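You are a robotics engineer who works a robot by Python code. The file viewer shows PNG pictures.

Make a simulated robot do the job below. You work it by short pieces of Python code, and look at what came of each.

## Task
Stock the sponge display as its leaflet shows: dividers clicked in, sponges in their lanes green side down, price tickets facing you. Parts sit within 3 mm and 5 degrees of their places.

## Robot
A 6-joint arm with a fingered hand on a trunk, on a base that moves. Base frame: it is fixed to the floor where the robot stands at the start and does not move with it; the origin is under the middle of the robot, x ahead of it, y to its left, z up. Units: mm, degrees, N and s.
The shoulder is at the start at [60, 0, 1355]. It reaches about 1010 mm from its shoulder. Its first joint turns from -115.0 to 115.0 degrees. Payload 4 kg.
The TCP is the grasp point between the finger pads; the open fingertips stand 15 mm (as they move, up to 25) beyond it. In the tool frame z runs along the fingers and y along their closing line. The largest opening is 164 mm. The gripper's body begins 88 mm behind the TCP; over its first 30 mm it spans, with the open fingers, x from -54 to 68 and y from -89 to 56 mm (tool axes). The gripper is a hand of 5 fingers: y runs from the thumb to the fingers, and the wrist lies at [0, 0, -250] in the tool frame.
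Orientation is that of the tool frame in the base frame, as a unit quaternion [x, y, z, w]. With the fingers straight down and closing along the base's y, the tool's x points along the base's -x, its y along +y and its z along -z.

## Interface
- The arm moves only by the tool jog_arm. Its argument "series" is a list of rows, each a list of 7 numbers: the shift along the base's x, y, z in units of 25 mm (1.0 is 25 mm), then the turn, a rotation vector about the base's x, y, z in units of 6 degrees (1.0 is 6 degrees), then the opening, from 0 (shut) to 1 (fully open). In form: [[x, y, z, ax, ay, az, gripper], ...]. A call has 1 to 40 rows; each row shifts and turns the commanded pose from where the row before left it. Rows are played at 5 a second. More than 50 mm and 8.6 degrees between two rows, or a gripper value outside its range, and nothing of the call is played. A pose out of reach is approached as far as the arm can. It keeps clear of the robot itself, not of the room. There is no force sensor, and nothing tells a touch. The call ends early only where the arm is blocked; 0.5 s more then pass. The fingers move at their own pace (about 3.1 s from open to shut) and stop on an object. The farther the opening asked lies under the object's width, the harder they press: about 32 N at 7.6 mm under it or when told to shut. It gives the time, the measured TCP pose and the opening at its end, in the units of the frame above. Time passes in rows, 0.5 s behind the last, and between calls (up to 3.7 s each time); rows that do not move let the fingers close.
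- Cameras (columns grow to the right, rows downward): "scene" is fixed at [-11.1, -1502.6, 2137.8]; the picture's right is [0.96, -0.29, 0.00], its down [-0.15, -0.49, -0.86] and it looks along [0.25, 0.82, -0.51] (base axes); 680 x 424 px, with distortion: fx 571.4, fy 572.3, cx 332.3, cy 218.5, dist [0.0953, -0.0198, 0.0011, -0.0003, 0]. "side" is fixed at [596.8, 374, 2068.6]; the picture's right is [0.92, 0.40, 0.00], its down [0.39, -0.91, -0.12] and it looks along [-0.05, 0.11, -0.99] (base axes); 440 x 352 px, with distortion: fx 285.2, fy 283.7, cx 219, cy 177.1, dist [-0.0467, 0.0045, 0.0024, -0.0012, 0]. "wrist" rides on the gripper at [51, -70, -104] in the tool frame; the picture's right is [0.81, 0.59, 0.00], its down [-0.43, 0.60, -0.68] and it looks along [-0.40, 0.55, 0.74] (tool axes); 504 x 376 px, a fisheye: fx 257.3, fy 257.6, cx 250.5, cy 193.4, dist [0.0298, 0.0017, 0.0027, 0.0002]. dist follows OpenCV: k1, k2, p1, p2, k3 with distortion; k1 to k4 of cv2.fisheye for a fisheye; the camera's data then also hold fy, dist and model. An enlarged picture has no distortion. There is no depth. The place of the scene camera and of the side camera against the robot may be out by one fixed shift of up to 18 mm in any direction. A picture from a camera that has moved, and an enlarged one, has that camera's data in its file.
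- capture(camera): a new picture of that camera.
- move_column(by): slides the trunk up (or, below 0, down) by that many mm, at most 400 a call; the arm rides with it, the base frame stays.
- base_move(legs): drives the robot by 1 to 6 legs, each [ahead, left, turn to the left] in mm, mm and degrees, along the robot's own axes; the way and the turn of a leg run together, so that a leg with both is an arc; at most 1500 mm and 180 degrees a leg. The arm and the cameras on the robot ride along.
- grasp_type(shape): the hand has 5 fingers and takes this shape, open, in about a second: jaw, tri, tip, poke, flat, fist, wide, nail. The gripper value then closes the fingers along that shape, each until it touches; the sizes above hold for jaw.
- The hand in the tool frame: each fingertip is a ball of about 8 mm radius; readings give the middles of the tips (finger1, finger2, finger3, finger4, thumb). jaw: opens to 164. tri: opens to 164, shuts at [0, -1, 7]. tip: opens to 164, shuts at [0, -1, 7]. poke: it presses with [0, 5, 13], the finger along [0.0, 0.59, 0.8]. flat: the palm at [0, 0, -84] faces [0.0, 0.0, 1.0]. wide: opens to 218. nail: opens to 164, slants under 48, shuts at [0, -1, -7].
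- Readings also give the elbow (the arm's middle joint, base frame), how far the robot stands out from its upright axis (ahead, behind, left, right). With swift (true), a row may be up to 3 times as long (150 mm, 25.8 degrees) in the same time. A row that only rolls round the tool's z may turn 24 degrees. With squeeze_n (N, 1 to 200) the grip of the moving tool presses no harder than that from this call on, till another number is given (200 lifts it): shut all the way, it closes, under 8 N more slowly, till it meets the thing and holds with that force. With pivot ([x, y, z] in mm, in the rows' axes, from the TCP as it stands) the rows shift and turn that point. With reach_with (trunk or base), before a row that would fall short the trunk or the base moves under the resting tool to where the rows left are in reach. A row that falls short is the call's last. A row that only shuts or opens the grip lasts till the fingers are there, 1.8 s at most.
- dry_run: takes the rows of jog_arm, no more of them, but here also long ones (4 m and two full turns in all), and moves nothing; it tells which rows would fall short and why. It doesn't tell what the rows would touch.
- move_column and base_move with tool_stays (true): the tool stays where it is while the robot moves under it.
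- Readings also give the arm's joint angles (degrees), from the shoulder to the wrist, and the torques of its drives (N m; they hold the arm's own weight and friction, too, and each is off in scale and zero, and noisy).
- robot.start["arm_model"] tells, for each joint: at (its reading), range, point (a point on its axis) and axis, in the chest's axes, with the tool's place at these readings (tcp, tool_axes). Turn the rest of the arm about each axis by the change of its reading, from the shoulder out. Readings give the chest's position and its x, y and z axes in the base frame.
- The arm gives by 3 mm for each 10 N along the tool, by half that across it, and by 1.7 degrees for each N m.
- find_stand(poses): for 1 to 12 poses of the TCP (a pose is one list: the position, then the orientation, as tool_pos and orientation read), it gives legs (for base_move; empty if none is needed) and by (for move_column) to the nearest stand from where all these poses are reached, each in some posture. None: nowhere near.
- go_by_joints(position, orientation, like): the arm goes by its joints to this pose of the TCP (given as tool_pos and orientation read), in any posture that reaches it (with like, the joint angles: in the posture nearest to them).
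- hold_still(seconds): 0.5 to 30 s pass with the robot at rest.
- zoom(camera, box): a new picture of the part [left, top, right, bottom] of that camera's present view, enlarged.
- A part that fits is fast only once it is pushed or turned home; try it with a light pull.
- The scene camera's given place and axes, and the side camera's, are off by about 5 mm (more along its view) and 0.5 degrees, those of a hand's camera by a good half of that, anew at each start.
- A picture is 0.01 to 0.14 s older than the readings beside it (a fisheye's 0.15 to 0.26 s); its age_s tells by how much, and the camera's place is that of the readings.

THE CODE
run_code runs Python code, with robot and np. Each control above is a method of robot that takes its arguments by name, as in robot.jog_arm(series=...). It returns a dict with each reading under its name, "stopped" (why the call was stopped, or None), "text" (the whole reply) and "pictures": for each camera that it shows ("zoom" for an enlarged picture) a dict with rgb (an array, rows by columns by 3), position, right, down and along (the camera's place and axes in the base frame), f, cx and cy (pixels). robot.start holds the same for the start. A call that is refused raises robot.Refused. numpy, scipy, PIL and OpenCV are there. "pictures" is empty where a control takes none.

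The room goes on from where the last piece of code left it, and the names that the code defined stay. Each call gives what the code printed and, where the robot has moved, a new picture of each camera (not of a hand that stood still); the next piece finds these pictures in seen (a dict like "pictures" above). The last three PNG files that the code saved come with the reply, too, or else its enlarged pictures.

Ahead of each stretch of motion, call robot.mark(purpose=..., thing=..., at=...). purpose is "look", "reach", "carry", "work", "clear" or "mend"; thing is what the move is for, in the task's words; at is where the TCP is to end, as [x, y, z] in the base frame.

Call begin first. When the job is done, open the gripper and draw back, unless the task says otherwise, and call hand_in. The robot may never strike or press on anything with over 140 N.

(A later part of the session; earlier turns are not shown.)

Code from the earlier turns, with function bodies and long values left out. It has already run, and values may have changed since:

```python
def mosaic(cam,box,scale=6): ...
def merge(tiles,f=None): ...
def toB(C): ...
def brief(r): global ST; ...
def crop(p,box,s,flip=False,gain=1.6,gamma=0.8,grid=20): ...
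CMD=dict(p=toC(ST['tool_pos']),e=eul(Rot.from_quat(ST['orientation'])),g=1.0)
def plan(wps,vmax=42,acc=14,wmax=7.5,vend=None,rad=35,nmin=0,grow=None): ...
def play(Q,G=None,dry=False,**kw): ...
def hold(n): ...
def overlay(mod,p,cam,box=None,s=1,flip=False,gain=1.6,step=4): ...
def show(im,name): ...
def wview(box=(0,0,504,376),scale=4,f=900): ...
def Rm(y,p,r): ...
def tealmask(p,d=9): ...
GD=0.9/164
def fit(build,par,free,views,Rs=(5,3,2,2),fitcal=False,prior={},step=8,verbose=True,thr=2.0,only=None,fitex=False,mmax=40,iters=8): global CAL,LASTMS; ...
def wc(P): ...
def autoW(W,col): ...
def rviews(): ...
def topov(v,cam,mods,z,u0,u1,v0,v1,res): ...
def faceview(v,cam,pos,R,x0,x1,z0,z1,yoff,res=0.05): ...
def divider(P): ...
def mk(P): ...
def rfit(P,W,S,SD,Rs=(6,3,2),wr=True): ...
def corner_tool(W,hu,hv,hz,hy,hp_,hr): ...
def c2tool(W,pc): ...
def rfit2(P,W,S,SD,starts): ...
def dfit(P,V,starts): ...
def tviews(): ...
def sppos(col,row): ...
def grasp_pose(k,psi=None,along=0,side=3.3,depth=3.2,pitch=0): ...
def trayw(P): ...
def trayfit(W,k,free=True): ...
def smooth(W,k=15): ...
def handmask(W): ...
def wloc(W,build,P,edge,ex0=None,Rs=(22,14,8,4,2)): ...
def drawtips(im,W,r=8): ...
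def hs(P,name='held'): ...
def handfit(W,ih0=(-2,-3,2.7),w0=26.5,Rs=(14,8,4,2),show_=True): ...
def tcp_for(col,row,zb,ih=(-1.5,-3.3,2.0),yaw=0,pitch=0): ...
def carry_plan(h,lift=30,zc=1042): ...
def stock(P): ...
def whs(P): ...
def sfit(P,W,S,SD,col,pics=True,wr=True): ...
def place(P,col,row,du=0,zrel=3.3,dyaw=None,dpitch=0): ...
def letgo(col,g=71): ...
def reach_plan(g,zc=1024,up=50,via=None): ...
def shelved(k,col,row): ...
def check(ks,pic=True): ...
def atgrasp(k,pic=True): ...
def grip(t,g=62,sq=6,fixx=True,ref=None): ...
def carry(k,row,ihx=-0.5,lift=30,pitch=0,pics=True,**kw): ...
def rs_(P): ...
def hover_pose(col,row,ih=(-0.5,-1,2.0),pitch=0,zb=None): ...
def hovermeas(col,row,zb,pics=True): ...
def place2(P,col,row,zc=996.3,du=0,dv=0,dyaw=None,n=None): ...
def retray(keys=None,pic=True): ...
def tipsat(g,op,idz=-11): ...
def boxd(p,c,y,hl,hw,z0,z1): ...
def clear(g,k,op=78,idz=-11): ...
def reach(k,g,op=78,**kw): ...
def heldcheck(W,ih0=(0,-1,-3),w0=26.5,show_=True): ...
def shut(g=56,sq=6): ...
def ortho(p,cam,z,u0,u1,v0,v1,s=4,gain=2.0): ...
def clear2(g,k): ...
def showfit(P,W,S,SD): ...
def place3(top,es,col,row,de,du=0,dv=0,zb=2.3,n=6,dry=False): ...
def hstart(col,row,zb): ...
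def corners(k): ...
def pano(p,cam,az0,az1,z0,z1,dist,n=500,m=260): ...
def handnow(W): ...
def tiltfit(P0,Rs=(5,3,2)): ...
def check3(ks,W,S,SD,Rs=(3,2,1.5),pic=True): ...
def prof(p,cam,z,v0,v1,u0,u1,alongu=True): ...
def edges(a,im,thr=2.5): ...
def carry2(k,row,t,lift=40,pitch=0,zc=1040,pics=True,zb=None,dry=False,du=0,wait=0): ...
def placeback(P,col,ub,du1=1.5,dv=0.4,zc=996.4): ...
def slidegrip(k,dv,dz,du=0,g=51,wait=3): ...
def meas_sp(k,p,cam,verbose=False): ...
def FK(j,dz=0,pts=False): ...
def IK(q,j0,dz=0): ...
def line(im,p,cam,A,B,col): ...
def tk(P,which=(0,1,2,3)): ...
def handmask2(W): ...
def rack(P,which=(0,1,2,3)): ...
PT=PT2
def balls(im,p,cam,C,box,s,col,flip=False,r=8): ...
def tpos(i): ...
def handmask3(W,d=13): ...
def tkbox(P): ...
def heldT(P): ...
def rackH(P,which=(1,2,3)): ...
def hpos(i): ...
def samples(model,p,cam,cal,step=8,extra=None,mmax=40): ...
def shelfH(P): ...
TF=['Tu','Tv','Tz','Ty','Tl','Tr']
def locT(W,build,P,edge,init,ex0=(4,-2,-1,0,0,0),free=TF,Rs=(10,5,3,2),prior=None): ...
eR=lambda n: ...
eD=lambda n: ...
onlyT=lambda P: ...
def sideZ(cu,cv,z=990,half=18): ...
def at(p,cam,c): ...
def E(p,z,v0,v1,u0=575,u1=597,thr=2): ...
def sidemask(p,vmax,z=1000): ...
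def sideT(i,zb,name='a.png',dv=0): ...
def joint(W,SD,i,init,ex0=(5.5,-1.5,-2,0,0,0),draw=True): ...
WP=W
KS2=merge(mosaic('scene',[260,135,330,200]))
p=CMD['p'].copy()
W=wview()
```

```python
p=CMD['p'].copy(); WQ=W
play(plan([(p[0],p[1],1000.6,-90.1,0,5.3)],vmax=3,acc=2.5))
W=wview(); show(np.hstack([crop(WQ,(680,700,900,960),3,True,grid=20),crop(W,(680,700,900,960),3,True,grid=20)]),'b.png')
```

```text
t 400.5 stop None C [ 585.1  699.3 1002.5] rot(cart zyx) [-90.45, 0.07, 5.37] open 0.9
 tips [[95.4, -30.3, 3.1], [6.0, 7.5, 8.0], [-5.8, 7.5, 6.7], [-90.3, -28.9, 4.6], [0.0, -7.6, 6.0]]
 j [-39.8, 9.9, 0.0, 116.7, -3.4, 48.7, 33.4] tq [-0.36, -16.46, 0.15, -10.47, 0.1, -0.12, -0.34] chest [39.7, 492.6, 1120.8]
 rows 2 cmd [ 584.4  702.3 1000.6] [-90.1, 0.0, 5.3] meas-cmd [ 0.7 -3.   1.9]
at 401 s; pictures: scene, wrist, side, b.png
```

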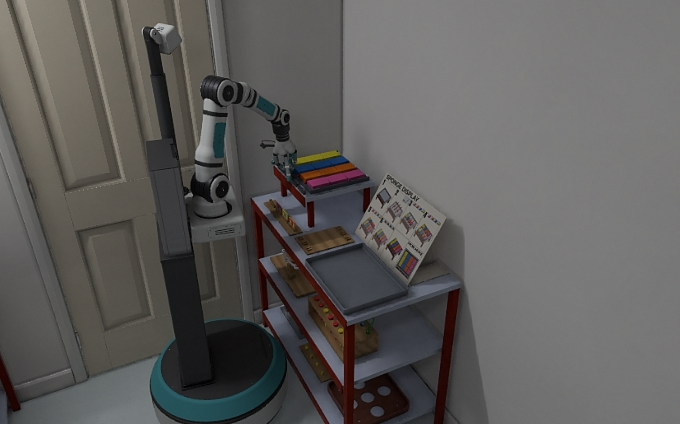

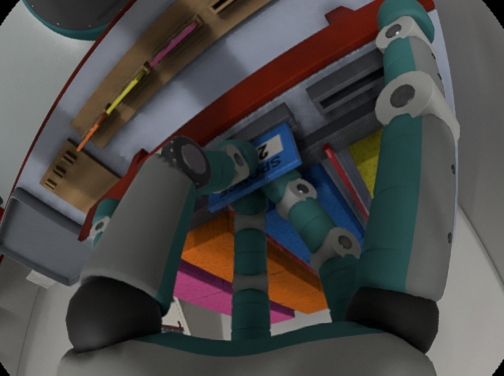

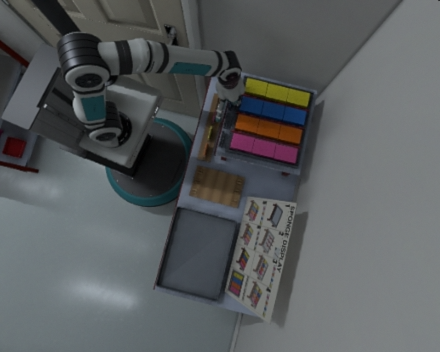

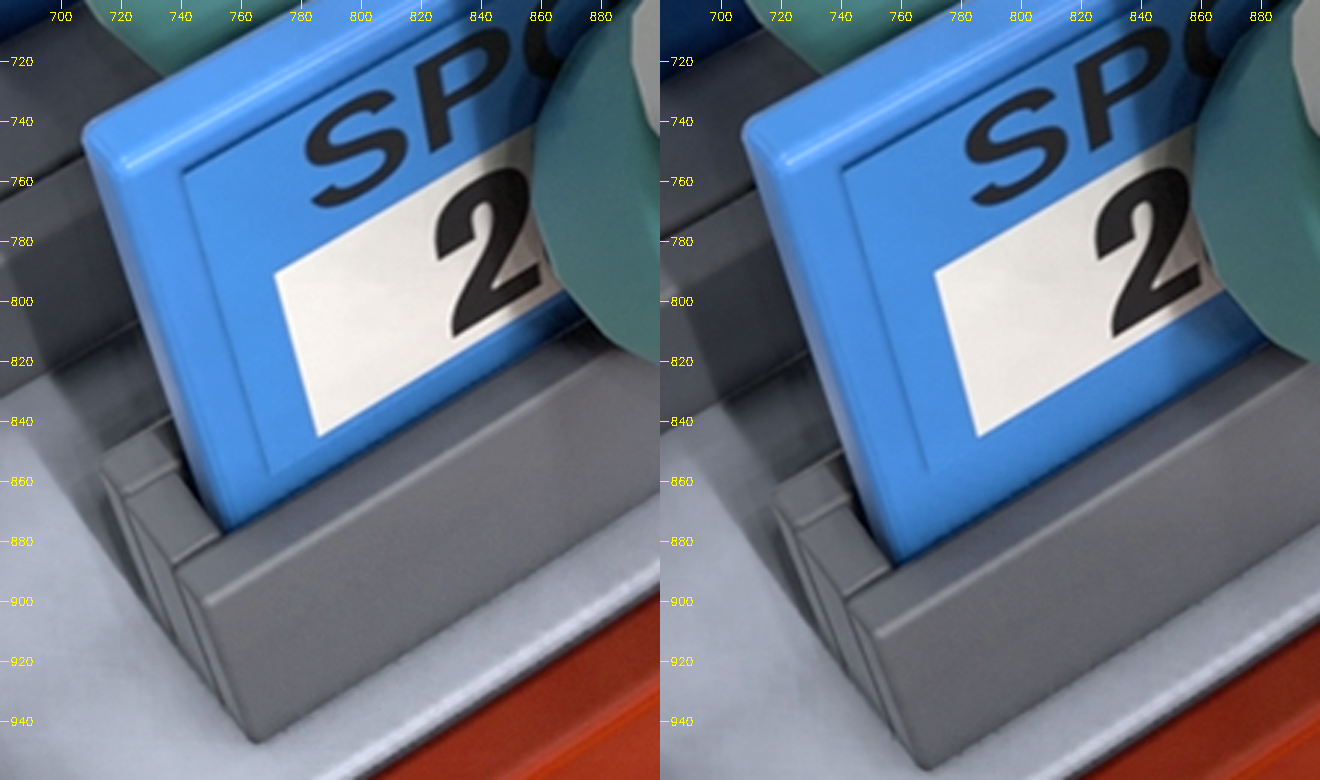

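```python
p=CMD['p'].copy(); e=CMD['e'].copy()
Q=np.array([np.r_[p[0],p[1],z,e] for z in(997.5,994,991,989.5,989.5,992.5,995.5)])
play(Q)
robot.mark(purpose='clear',thing='blue price ticket',at=toB([p[0],p[1],1030]).tolist())
play(hold(2),18/164)
W=wview(); show(crop(W,(620,450,1120,1000),2,True,grid=0),'b.png')
```

```text
t 402.4 stop None C [584.2 699.8 997.3] rot(cart zyx) [-90.45, 0.07, 5.37] open 1.5
 tips [[95.4, -30.3, 3.1], [5.4, 6.0, 7.7], [-4.7, 7.0, 7.1], [-90.3, -28.9, 4.6], [-0.1, -7.7, 4.6]]
 j [-39.8, 10.2, 0.0, 117.0, -3.4, 48.1, 33.4] tq [-0.13, -15.49, 0.21, -10.1, -0.04, -0.15, -0.29] chest [39.6, 492.5, 1120.7]
 rows 7 cmd [584.4 702.3 995.5] [-90.1, 0.0, 5.3] meas-cmd [-0.2 -2.5  1.8]
t 404.0 stop None C [584.1 700.  997.2] rot(cart zyx) [-90.45, 0.07, 5.37] open 18.4
 tips [[113.0, -37.5, -11.3], [10.2, 14.3, 6.5], [-10.9, 13.8, 7.1], [-113.3, -36.5, -10.9], [-0.3, -17.1, 7.1]]
 j [-39.9, 10.2, 0.0, 117.0, -3.4, 48.0, 33.4] tq [0.2, -16.07, 0.16, -10.05, 0.05, -0.13, -0.35] chest [39.6, 492.6, 1120.8]
 rows 2 cmd [584.4 702.3 995.5] [-90.1, 0.0, 5.3] meas-cmd [-0.3 -2.3  1.7]
at 404 s; pictures: scene, wrist, side, b.png
```

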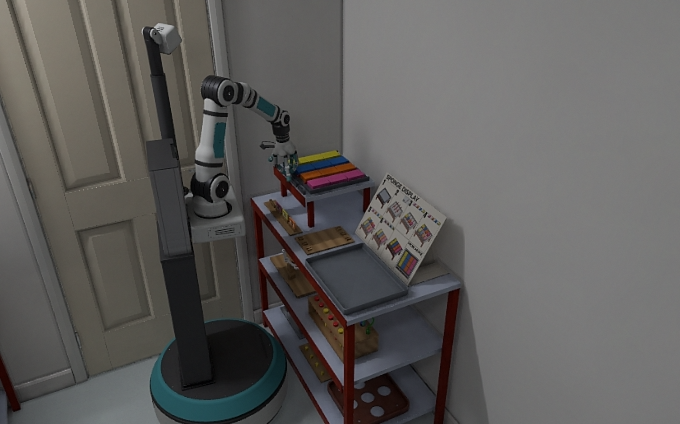

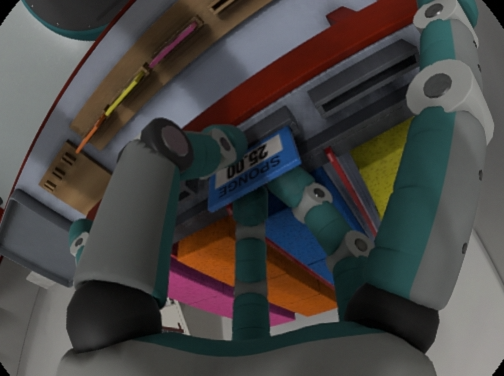

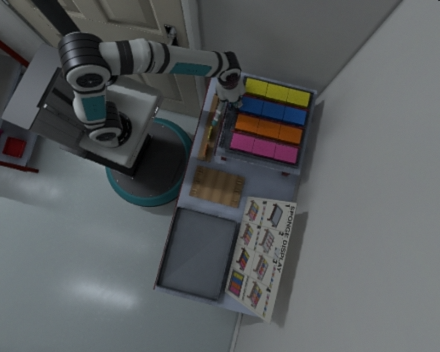

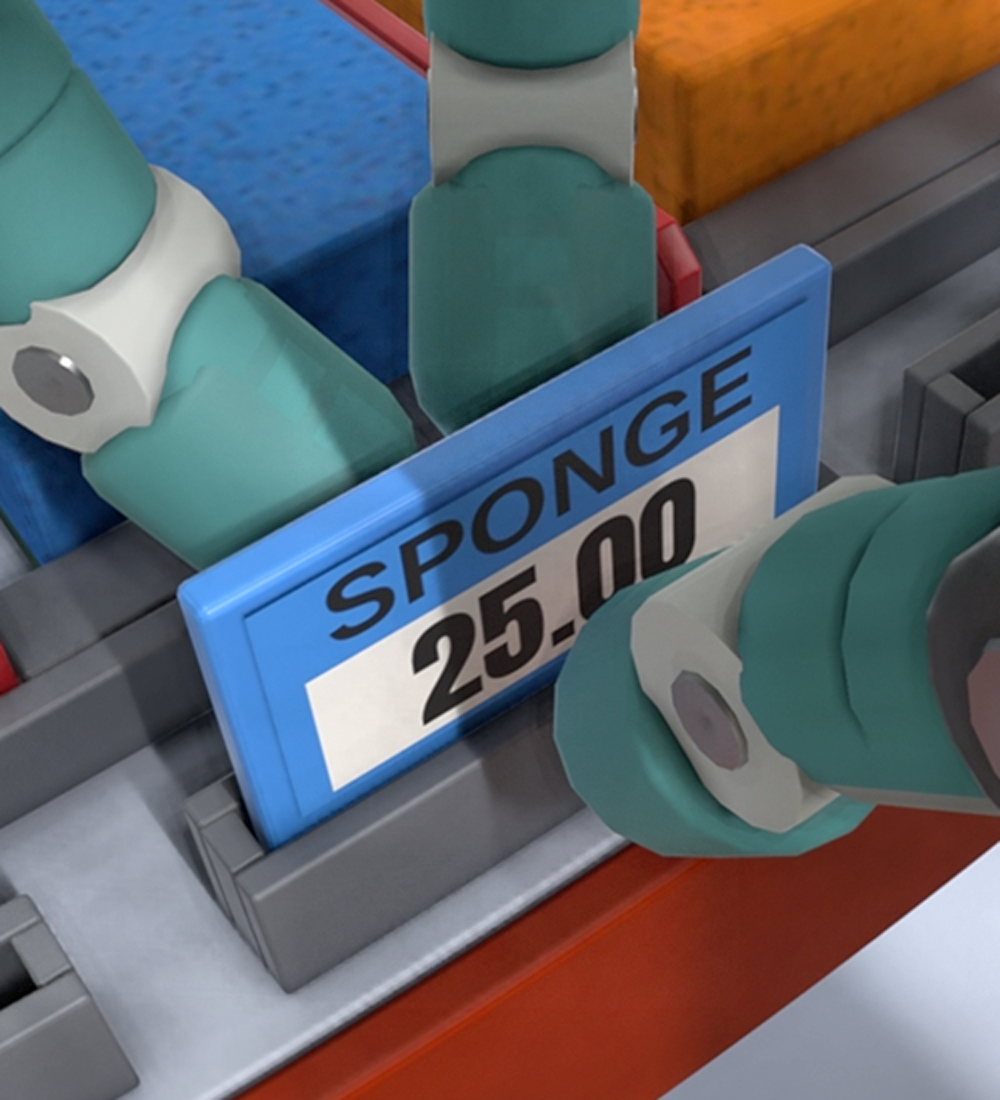

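```python
print(CMD, ST['clock'], ST['opening'])
PJ=joint(W,sideZ(hpos(1)[0],hpos(1)[1]-20,990,25),1,[585.9,702.9,961.3,0,-1,0])
KS=merge(mosaic('scene',[250,180,320,245])); KS['edge']=lambda n:not n.startswith('pe') and n not in('deck','red'); KS['mask']=tealmask(KS,15)
PT['kz']=853.8
Pk=fit(lambda P:rack(P,(1,2,3)),PT,['bu','byaw'],[(KS,'scene')],Rs=(3,2,2),step=4); print(PT['bu'],PT['byaw'])
```

```text
{'p': array([584.4, 702.3, 995.5]), 'e': array([-90.1,   0. ,   5.3]), 'g': 0.10975609756097561} 404.0 18.4
hand [1.2 1.2 1.6] ex [ 3.4 -2.6 -2.2 -0.1  0.3 -0. ]
tool zyx [-90.2   0.4   5.4]
cost 12.9 n [64, 55] med px [0.23, 0.11]
Tu=585.36(0.10), Tv=702.95(0.19), Tz=960.80(0.16), Ty=-1.06(0.39), Tl=0.44(0.21), Tr=0.17(0.34)
bottom - slot [ -0.5   0.1 -16.4]
cost 56.3 n [544] med px [0.33]
bu=522.02(0.08), byaw=-0.04(0.05)
520.9342337286612 0.33668845682962156
at 404 s; pictures: j.png
```

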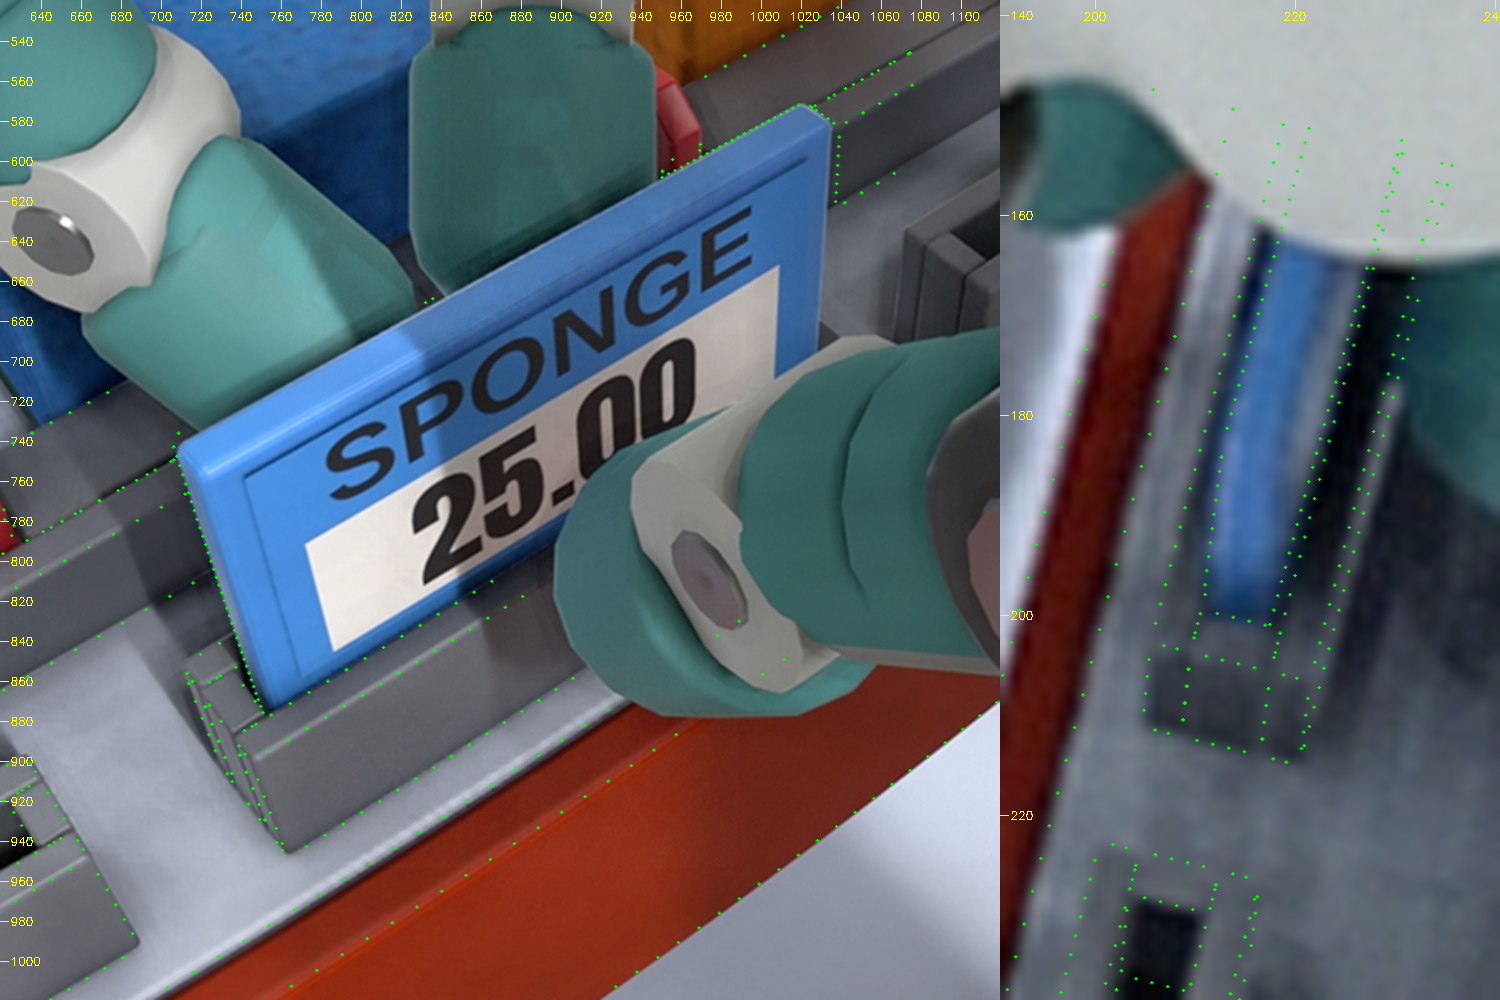

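```python
PT.update(bu=Pk['bu'],byaw=Pk['byaw'])
def topick(i,name,roll=7.5,pitch=0,dv=0,dz=0,dry=False):
    p=CMD['p'].copy(); e=CMD['e'].copy(); g=tpos(i)+[-1.4,-1.5+dv,846.6+dz]; y=-90+PT['byaw']
    robot.mark(purpose='reach',thing=name,at=toB(g).tolist())
    Q=plan([(p[0],p[1],1040,*e),(g[0]-3,g[1]*.75+p[1]*.25,1030,y,pitch*.7,roll),(g[0]-1,g[1],930,y,pitch,roll),(g[0],g[1],880,y,pitch,roll),(*g,y,pitch,roll)],vmax=34,acc=10,vend=5,rad=[14,40,25,10])
    if dry:
        j=np.array(ST['joint angles'])
        for q in Q: j,er=IK(q,j); print(np.round(q,1),np.round(j),round(er,2))
    return play(Q,dry=dry)
topick(1,'pink price ticket',dry=True)
```

```text
[ 584.4  702.3 1003.3  -90.1    0.     5.3] [-40.  10.   0. 116.  -4.  49.  33.] 0.0
[ 584.4  702.3 1020.9  -90.1    0.     5.3] [-40.   9.   0. 115.  -3.  51.  33.] 0.0
[ 571.1  697.4 1038.   -90.1    0.     5.7] [-41.   5.   0. 117.  -4.  53.  34.] 0.0
[ 540.4  685.8 1032.2  -90.1    0.     6.8] [-42.   0.   0. 124.  -5.  51.  36.] 0.0
[ 520.4  676.5 1008.6  -90.     0.     7.4] [-43.  -1.   0. 129.  -6.  46.  37.] 0.0
[518.7 672.9 975.5 -90.    0.    7.5] [-42.   2.   0. 132.  -6.  41.  38.] 0.0
[519.4 670.4 942.9 -90.    0.    7.5] [-42.   6.   0. 133.  -7.  35.  38.] 0.0
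[520.  669.3 914.7 -90.    0.    7.5] [-42.   9.   0. 134.  -8.  31.  39.] 0.0
[520.4 669.2 891.4 -90.    0.    7.5] [-42.  13.   0. 134.  -9.  27.  40.] 0.0
[520.6 669.2 872.9 -90.    0.    7.5] [-42.  16.   0. 134. -10.  24.  41.] 0.0
[520.7 669.2 859.3 -90.    0.    7.5] [-42.  18.   0. 134. -11.  22.  42.] 0.0
[520.7 669.2 850.5 -90.    0.    7.5] [-42.  19.   0. 134. -11.  21.  43.] 0.0
[520.7 669.2 846.6 -90.    0.    7.5] [-42.  20.   0. 134. -12.  20.  43.] 0.0
13 every row is in reach
fingertips at the last pose, as now bent (base frame): [[351.0, 847.0, 854.0], [419.0, 754.0, 844.0], [423.0, 734.0, 843.0], [386.0, 624.0, 854.0], [391.0, 739.0, 839.0]]
at 404 s; pictures: scene, wrist, side
```

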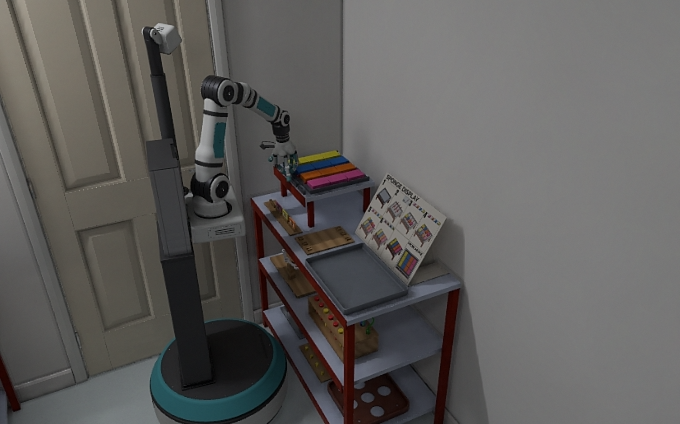

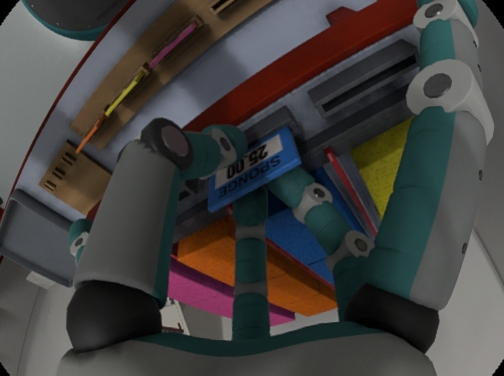

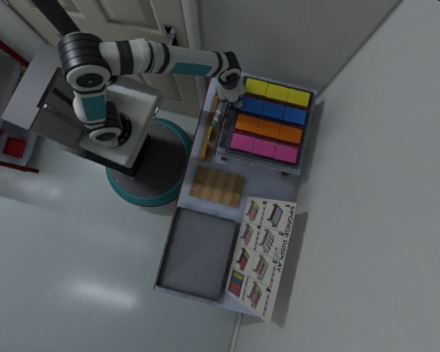

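```python
SDp=merge(mosaic('side',[200,60,260,130]))
show(np.hstack([ortho(SDp,'side',z,520,660,640,780,s=4,gain=1.6) for z in(1090,1040)]),'a.png')
```

```text
at 404 s; pictures: a.png
```

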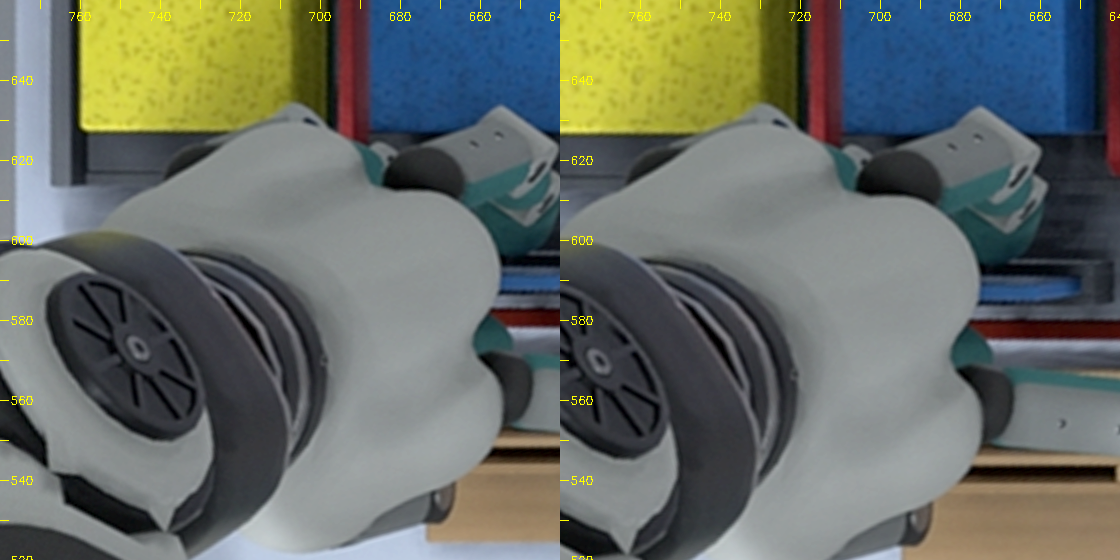

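```python
def topick(i,name,roll=9,pitch=0,dv=0,dz=0,dry=False,top=1046):
    p=CMD['p'].copy(); e=CMD['e'].copy(); g=tpos(i)+[-2.3,-1.5+dv,846.6+dz]; y=-90+PT['byaw']
    robot.mark(purpose='reach',thing=name,at=toB(g).tolist())
    Q=plan([(p[0],p[1],top,*e),(g[0]-6,g[1]*.75+p[1]*.25,1030,y,pitch*.7,roll),(g[0]-5,g[1],915,y,pitch,roll),(g[0],g[1],866,y,pitch,roll),(*g,y,pitch,roll)],vmax=32,acc=9,vend=4.5,rad=[10,40,15,6])
    if dry:
        j=np.array(ST['joint angles'])
        for q in Q: j,er=IK(q,j); print(np.round(q,1),np.round(j),round(er,2))
    return play(Q,dry=dry)
topick(1,'pink price ticket')
def atpick(i,which):
    W=wview(); t=tpos(i); P=dict(PT); P.update(zip(TF,[t[0],t[1],PT['bz'],PT['byaw'],0,0]))
    W['mask']=handmask2(W)|handmask(W); W['exs']=[3,3,3,.25,.25,.25]; W['ex']=np.array([4.5,-3,-2,0,0,0.]); W['edge']=eR
    mod=rackH(P,which); fit(lambda P:mod,P,[],[(W,'wrist')],Rs=(16,8,4,2),fitex=True,step=8)
    c=handnow(W)[0]+3*Rm(*CMD['e'])@[0,1,0]; print('true-cmd',c-CMD['p'],'true-ticket',c-t)
    show(overlay(mod,W,'wrist',(560,480,1200,1120),2,flip=True,step=10),'a.png'); return W
W=atpick(1,(2,3))
```

```text
t 407.3 stop None C [519.4 667.  848.3] rot(cart zyx) [-90.51, 0.06, 8.71] open 18.4
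 tips [[113.2, -36.3, -11.1], [10.2, 14.3, 6.5], [-10.9, 13.8, 7.1], [-110.9, -36.0, -8.3], [-0.3, -17.1, 7.1]]
 j [-42.0, 18.5, 0.0, 135.4, -14.2, 19.3, 46.5] tq [0.16, -16.11, 0.23, -6.47, 0.06, -0.19, -0.33] chest [39.5, 492.6, 1120.8]
 rows 14 cmd [519.8 669.2 846.6] [-90.04, 0.0, 9.0] meas-cmd [-0.3 -2.1  1.7]
cost 68.7 n [468] med px [1.04]

ex [array([ 5.69, -0.6 , -3.49, -0.03, -0.18, -0.03])]
true-cmd [1.7 1.9 4.4] true-ticket [ -0.6   0.4 851. ]
at 407 s; pictures: scene, wrist, side, a.png
```

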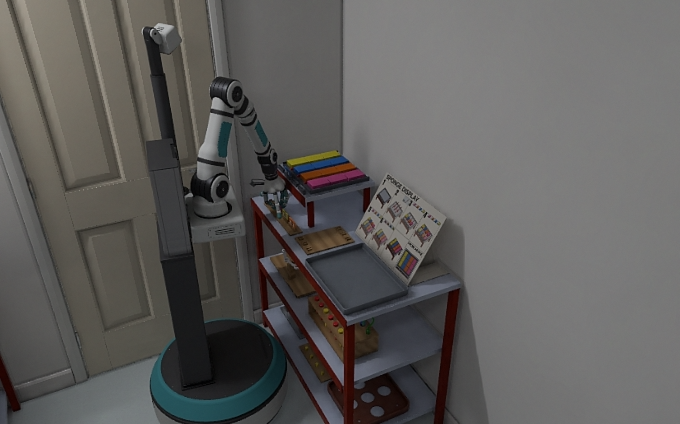

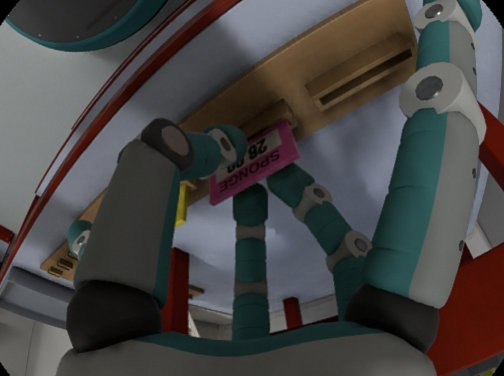

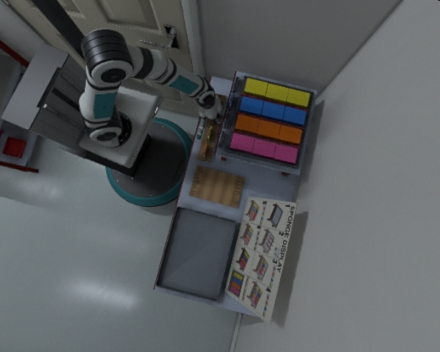

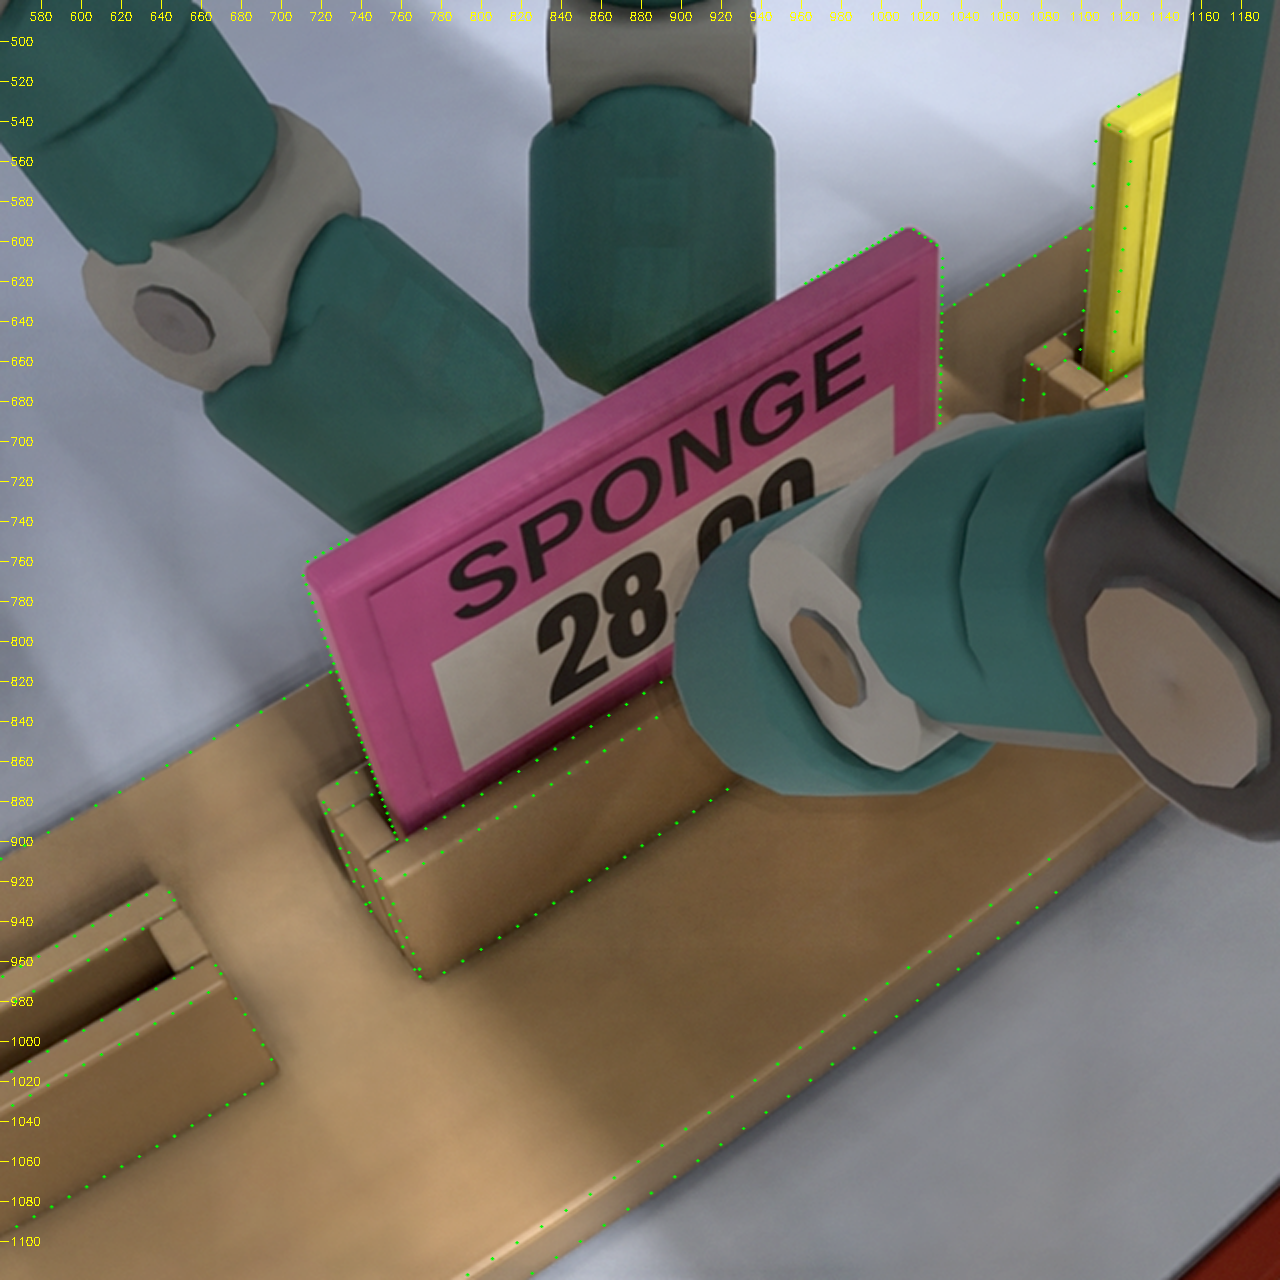

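```python
def pinch(dz=0,du=0,dv=0):
    Q=hold(5); Q[:,:3]+=[du,dv,dz]
    return play(Q,GD,squeeze_n=14)
pinch(-1.2)
W=wview(); show(crop(W,(620,450,1120,1000),2,True,grid=20),'a.png'); WG1=W
```

```text
t 408.8 stop None C [519.9 666.1 846.2] rot(cart zyx) [-90.6, -0.0, 8.62] open 1.2
 tips [[104.9, -34.1, -3.6], [5.6, 7.6, 7.2], [-5.9, 7.6, 8.0], [-103.9, -34.2, -3.1], [-0.5, -5.7, 5.2]]
 j [-41.9, 18.9, 0.0, 135.3, -14.3, 19.1, 46.5] tq [0.29, -15.94, 0.24, -7.14, 0.08, -0.23, -0.35] chest [39.5, 492.6, 1120.8]
 rows 5 cmd [519.8 669.2 845.4] [-90.04, 0.0, 9.0] meas-cmd [ 0.1 -3.   0.8]
at 409 s; pictures: scene, wrist, side, a.png
```

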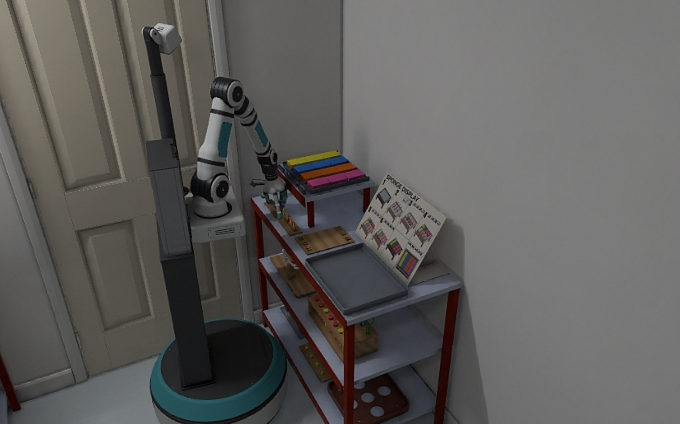

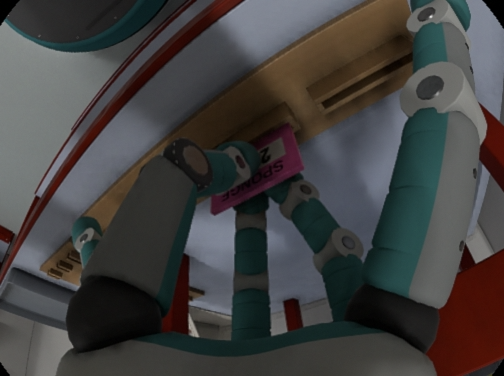

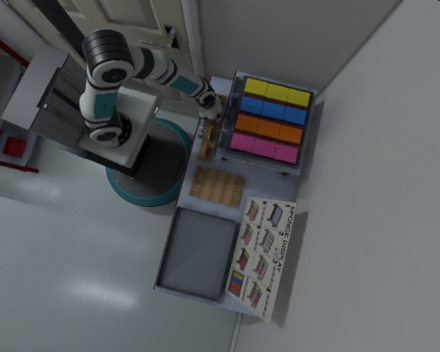

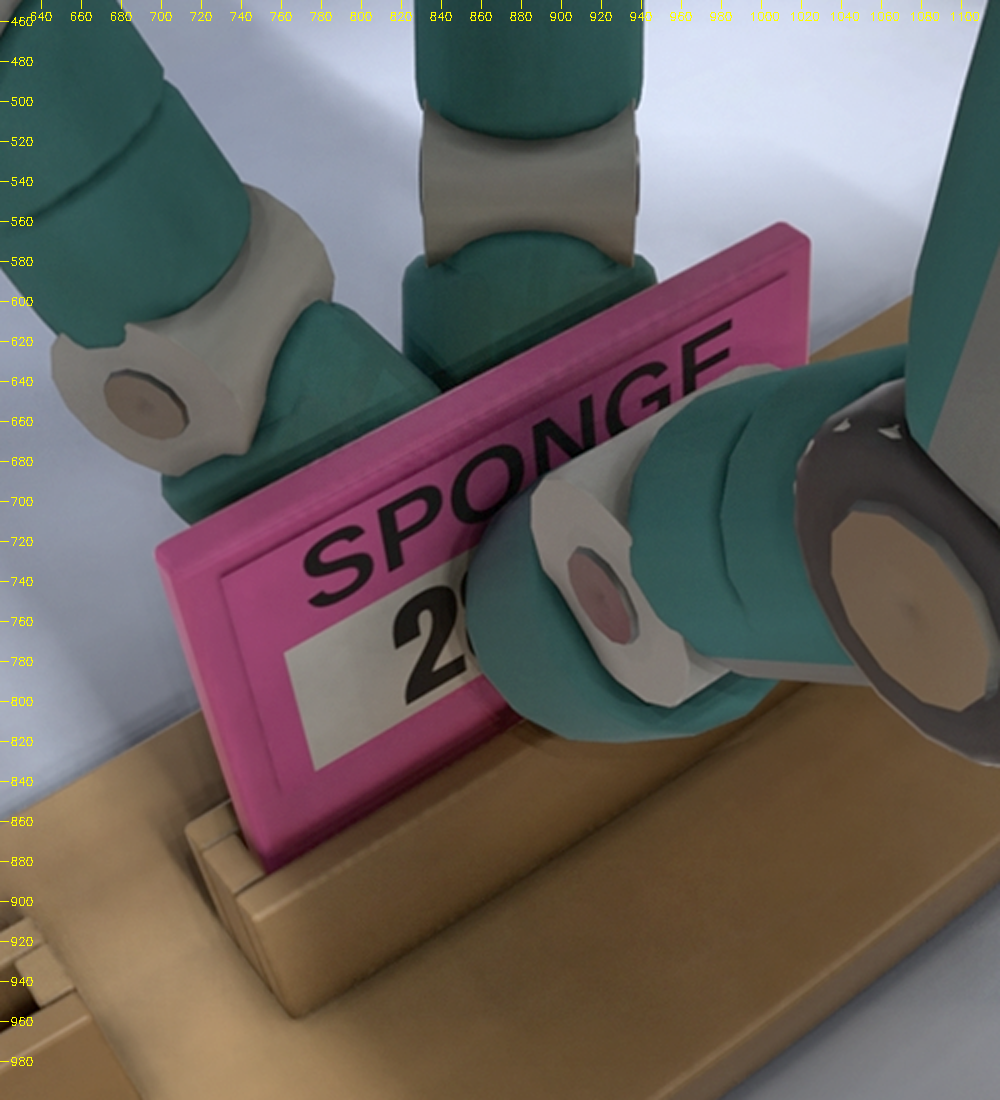

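```python
def tohover(i,name,z=1016,roll=5.3,pitch=0,du=-1.5,dv=-.8,dry=False):
    p=CMD['p'].copy(); e=CMD['e'].copy(); h=hpos(i)+[du,dv,0]
    robot.mark(purpose='carry',thing=name,at=toB([h[0],h[1],996]).tolist())
    Q1=np.array([np.r_[p[:2],p[2]+d,e] for d in(3,9,18)]); c0=dict(CMD); CMD['p']=Q1[-1,:3].copy()
    Q=plan([(p[0]-1,p[1],p[2]+50,*e),(p[0]-4,p[1]*.45+h[1]*.55,1036,-90.1,pitch,8),(h[0],h[1],1038,-90.1,pitch,roll),(h[0],h[1],z,-90.1,pitch,roll)],vmax=34,acc=16,vend=4,rad=[15,35,12])
    CMD.update(c0); Q=np.vstack([Q1,Q])
    if dry:
        j=np.array(ST['joint angles'])
        for q in Q: j,er=IK(q,j); print(np.round(q,1),np.round(j),round(er,2))
        return
    return play(Q)
tohover(3,'pink price ticket',dry=True)
```

```text
[519.8 669.2 848.4 -90.    0.    9. ] [-42.  19.   0. 135. -15.  19.  47.] 0.0
[519.8 669.2 854.4 -90.    0.    9. ] [-42.  18.   0. 135. -14.  20.  47.] 0.0
[519.8 669.2 863.4 -90.    0.    9. ] [-42.  17.   0. 135. -13.  21.  46.] 0.0
[519.4 669.2 875.9 -90.    0.    9. ] [-42.  15.   0. 135. -12.  23.  44.] 0.0
[518.6 665.  903.3 -90.    0.    8.9] [-42.  10.   0. 135. -10.  27.  42.] 0.0
[517.9 650.7 933.6 -90.1   0.    8.7] [-40.   5.   0. 136.  -8.  32.  38.] 0.0
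[517.3 636.  963.7 -90.1   0.    8.5] [-38.  -0.   0. 136.  -7.  37.  34.] 0.0
[516.6 621.4 993.9 -90.1   0.    8.3] [-35.  -5.   0. 136.  -5.  42.  30.] 0.0
[ 518.7  606.  1021.1  -90.1    0.     8. ] [-33.  -8.   0. 135.  -4.  47.  27.] 0.0
[ 532.8  587.7 1035.1  -90.1    0.     7.3] [-29.  -8.   0. 132.  -3.  49.  22.] 0.0
[ 550.7  572.3 1037.   -90.1    0.     6.6] [-26.  -6.   0. 129.  -2.  50.  18.] 0.0
[ 566.1  559.7 1037.5  -90.1    0.     6. ] [-23.  -4.   0. 127.  -2.  51.  15.] 0.0
[ 578.4  549.6 1037.2  -90.1    0.     5.5] [-21.  -2.   0. 125.  -1.  51.  13.] 0.0
[ 583.8  545.2 1028.5  -90.1    0.     5.3] [-20.  -0.   0. 125.  -1.  50.  12.] 0.0
[ 583.9  545.1 1020.3  -90.1    0.     5.3] [-20.   0.   0. 125.  -1.  49.  12.] 0.0
[ 583.9  545.1 1016.   -90.1    0.     5.3] [-20.   1.   0. 126.  -1.  48.  12.] 0.0
at 409 s; pictures: none, as the robot has not moved
```

```python
tohover(3,'pink price ticket',z=1014.5)
W=wview(); SD=sideT(3,983); h=hpos(3)
PJ=joint(W,SD,3,[h[0]+.5,h[1],983,0,0,0])
```

```text
t 412.4 stop None C [ 582.6  541.4 1015. ] rot(cart zyx) [-90.13, -0.1, 5.36] open 0.7
 tips [[96.2, -31.1, 1.9], [5.6, 7.6, 7.2], [-5.9, 7.6, 8.0], [-96.7, -32.4, 2.4], [-0.5, -5.7, 5.2]]
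 j [-19.8, 0.1, 0.0, 126.0, -1.4, 48.6, 11.8] tq [0.1, -13.0, 0.23, -9.96, 0.05, -0.16, -0.36] chest [39.1, 492.2, 1120.1]
 rows 16 cmd [ 583.9  545.1 1014.5] [-90.1, 0.0, 5.3] meas-cmd [-1.3 -3.8  0.5]
holder [585.4 546.  961.3]
 wall   [(577.4, -38), (579.5, -49), (581.9, -28), (582.9, 42), (587.1, -19), (590.6, -33), (592.0, -24)]
 bottom [(577.7, -24), (579.9, -36), (581.9, 31), (583.2, -14), (586.8, -56), (588.1, 23), (591.2, 13), (592.4, -20)]
 top    []
 end bottom [(510.3, 21), (512.1, 29), (515.5, -90), (517.0, 96)] want 518.0
hand [0.2 0.2 2.3] ex [ 3.3 -1.5 -2.   0.2  0.3  0.1]
tool zyx [-90.    0.2   5.3]
cost 12.7 n [116, 27] med px [0.22, 0.11]
Tu=585.09(0.10), Tv=545.47(0.10), Tz=982.63(0.20), Ty=-0.96(0.26), Tl=1.41(0.34), Tr=0.89(0.22)
bottom - slot [-0.3 -0.5  5.4]
at 412 s; pictures: scene, wrist, side, a.png, j.png
```

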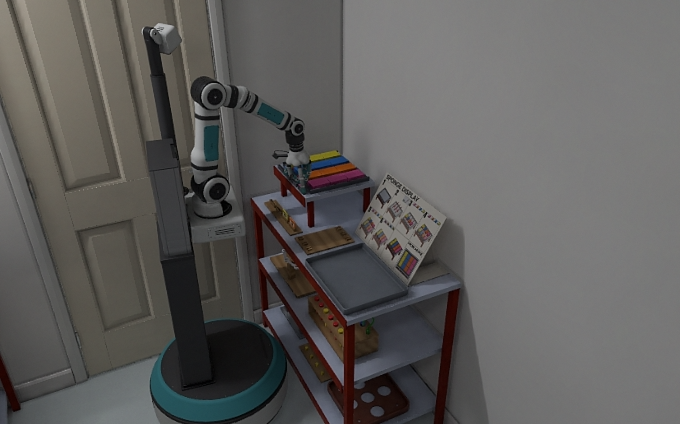

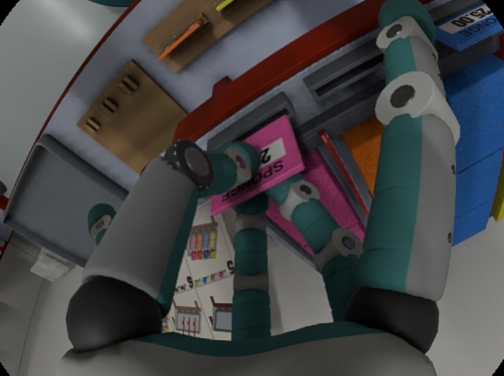

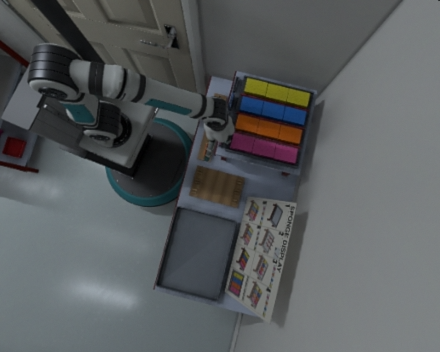

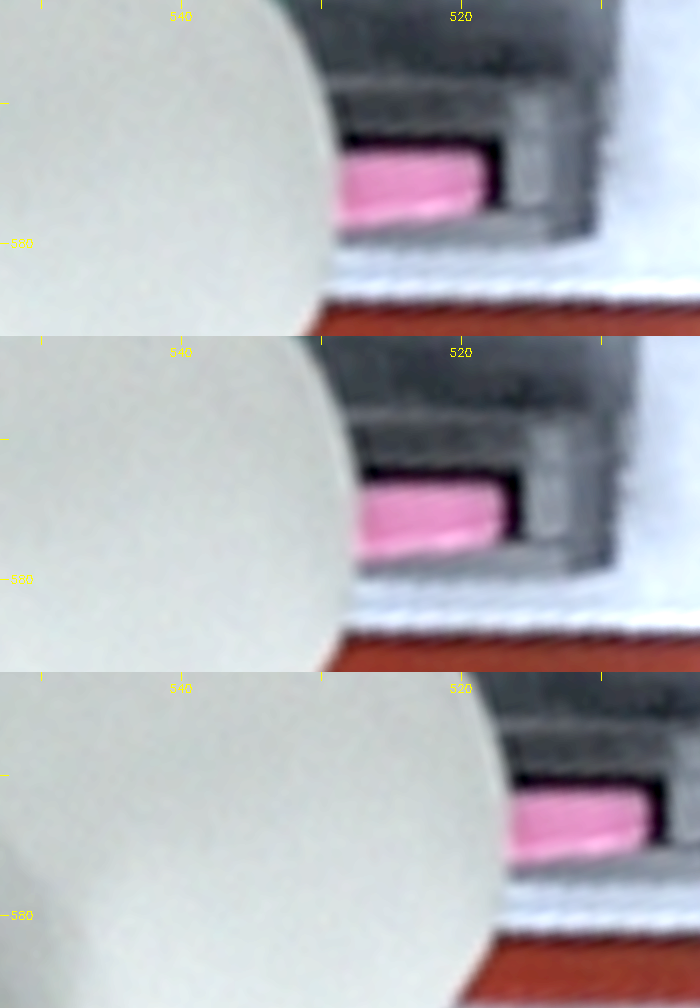

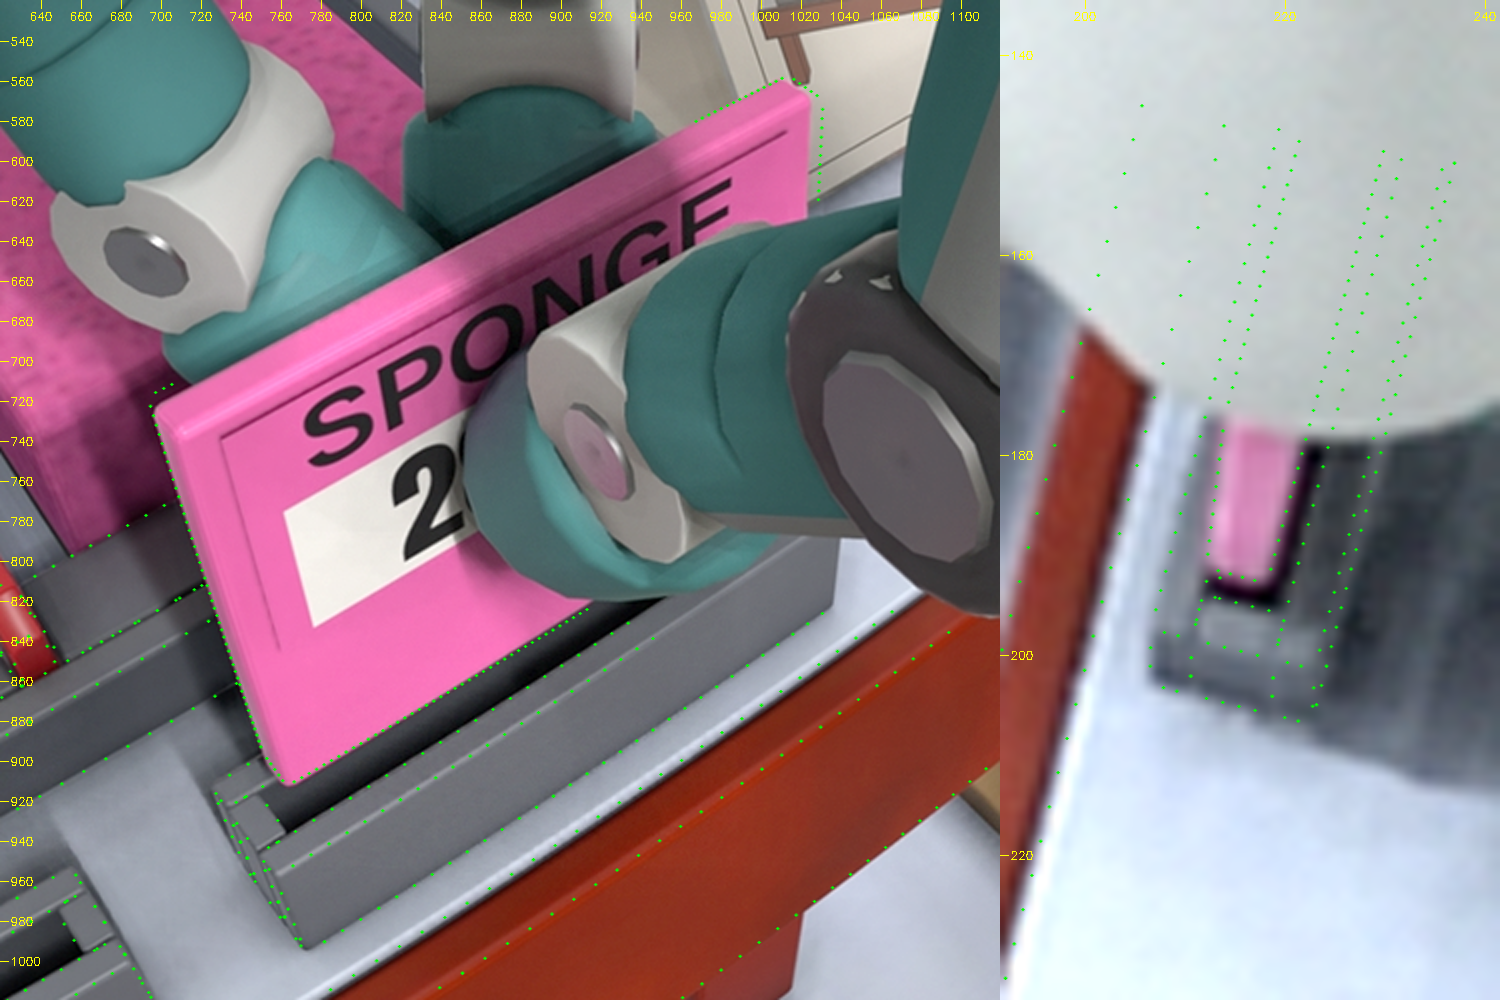

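```python
def startin(du,dv,above,droll=0,dpitch=0,dyaw=0):
    p=CMD['p']+[du,dv,0]; e=CMD['e']+[dyaw,dpitch,droll]
    play(plan([(p[0],p[1],p[2]-max(above-3,.5),*e),(p[0],p[1],p[2]-above-4.5,*e)],vmax=2.8,acc=2,rad=.3))
    W=wview(); show(crop(W,(620,500,1120,1020),2,True,grid=20),'b.png'); return W
W0=W
W=startin(.3,1.0,5.4)
```

```text
t 413.9 stop None C [ 585.1  541.7 1005.9] rot(cart zyx) [-90.13, -0.1, 5.36] open 0.4
 tips [[96.2, -31.1, 1.9], [6.2, 8.3, 7.0], [-5.9, 7.6, 8.0], [-96.7, -32.4, 2.4], [-0.5, -5.7, 5.2]]
 j [-19.9, 1.3, 0.0, 126.5, -1.4, 47.0, 12.0] tq [0.51, -12.63, 0.11, -10.04, 0.22, -0.22, -0.38] chest [39.1, 492.2, 1120.1]
 rows 5 cmd [ 584.2  546.1 1004.6] [-90.1, 0.0, 5.3] meas-cmd [ 0.9 -4.5  1.3]
at 414 s; pictures: scene, wrist, side, b.png
```

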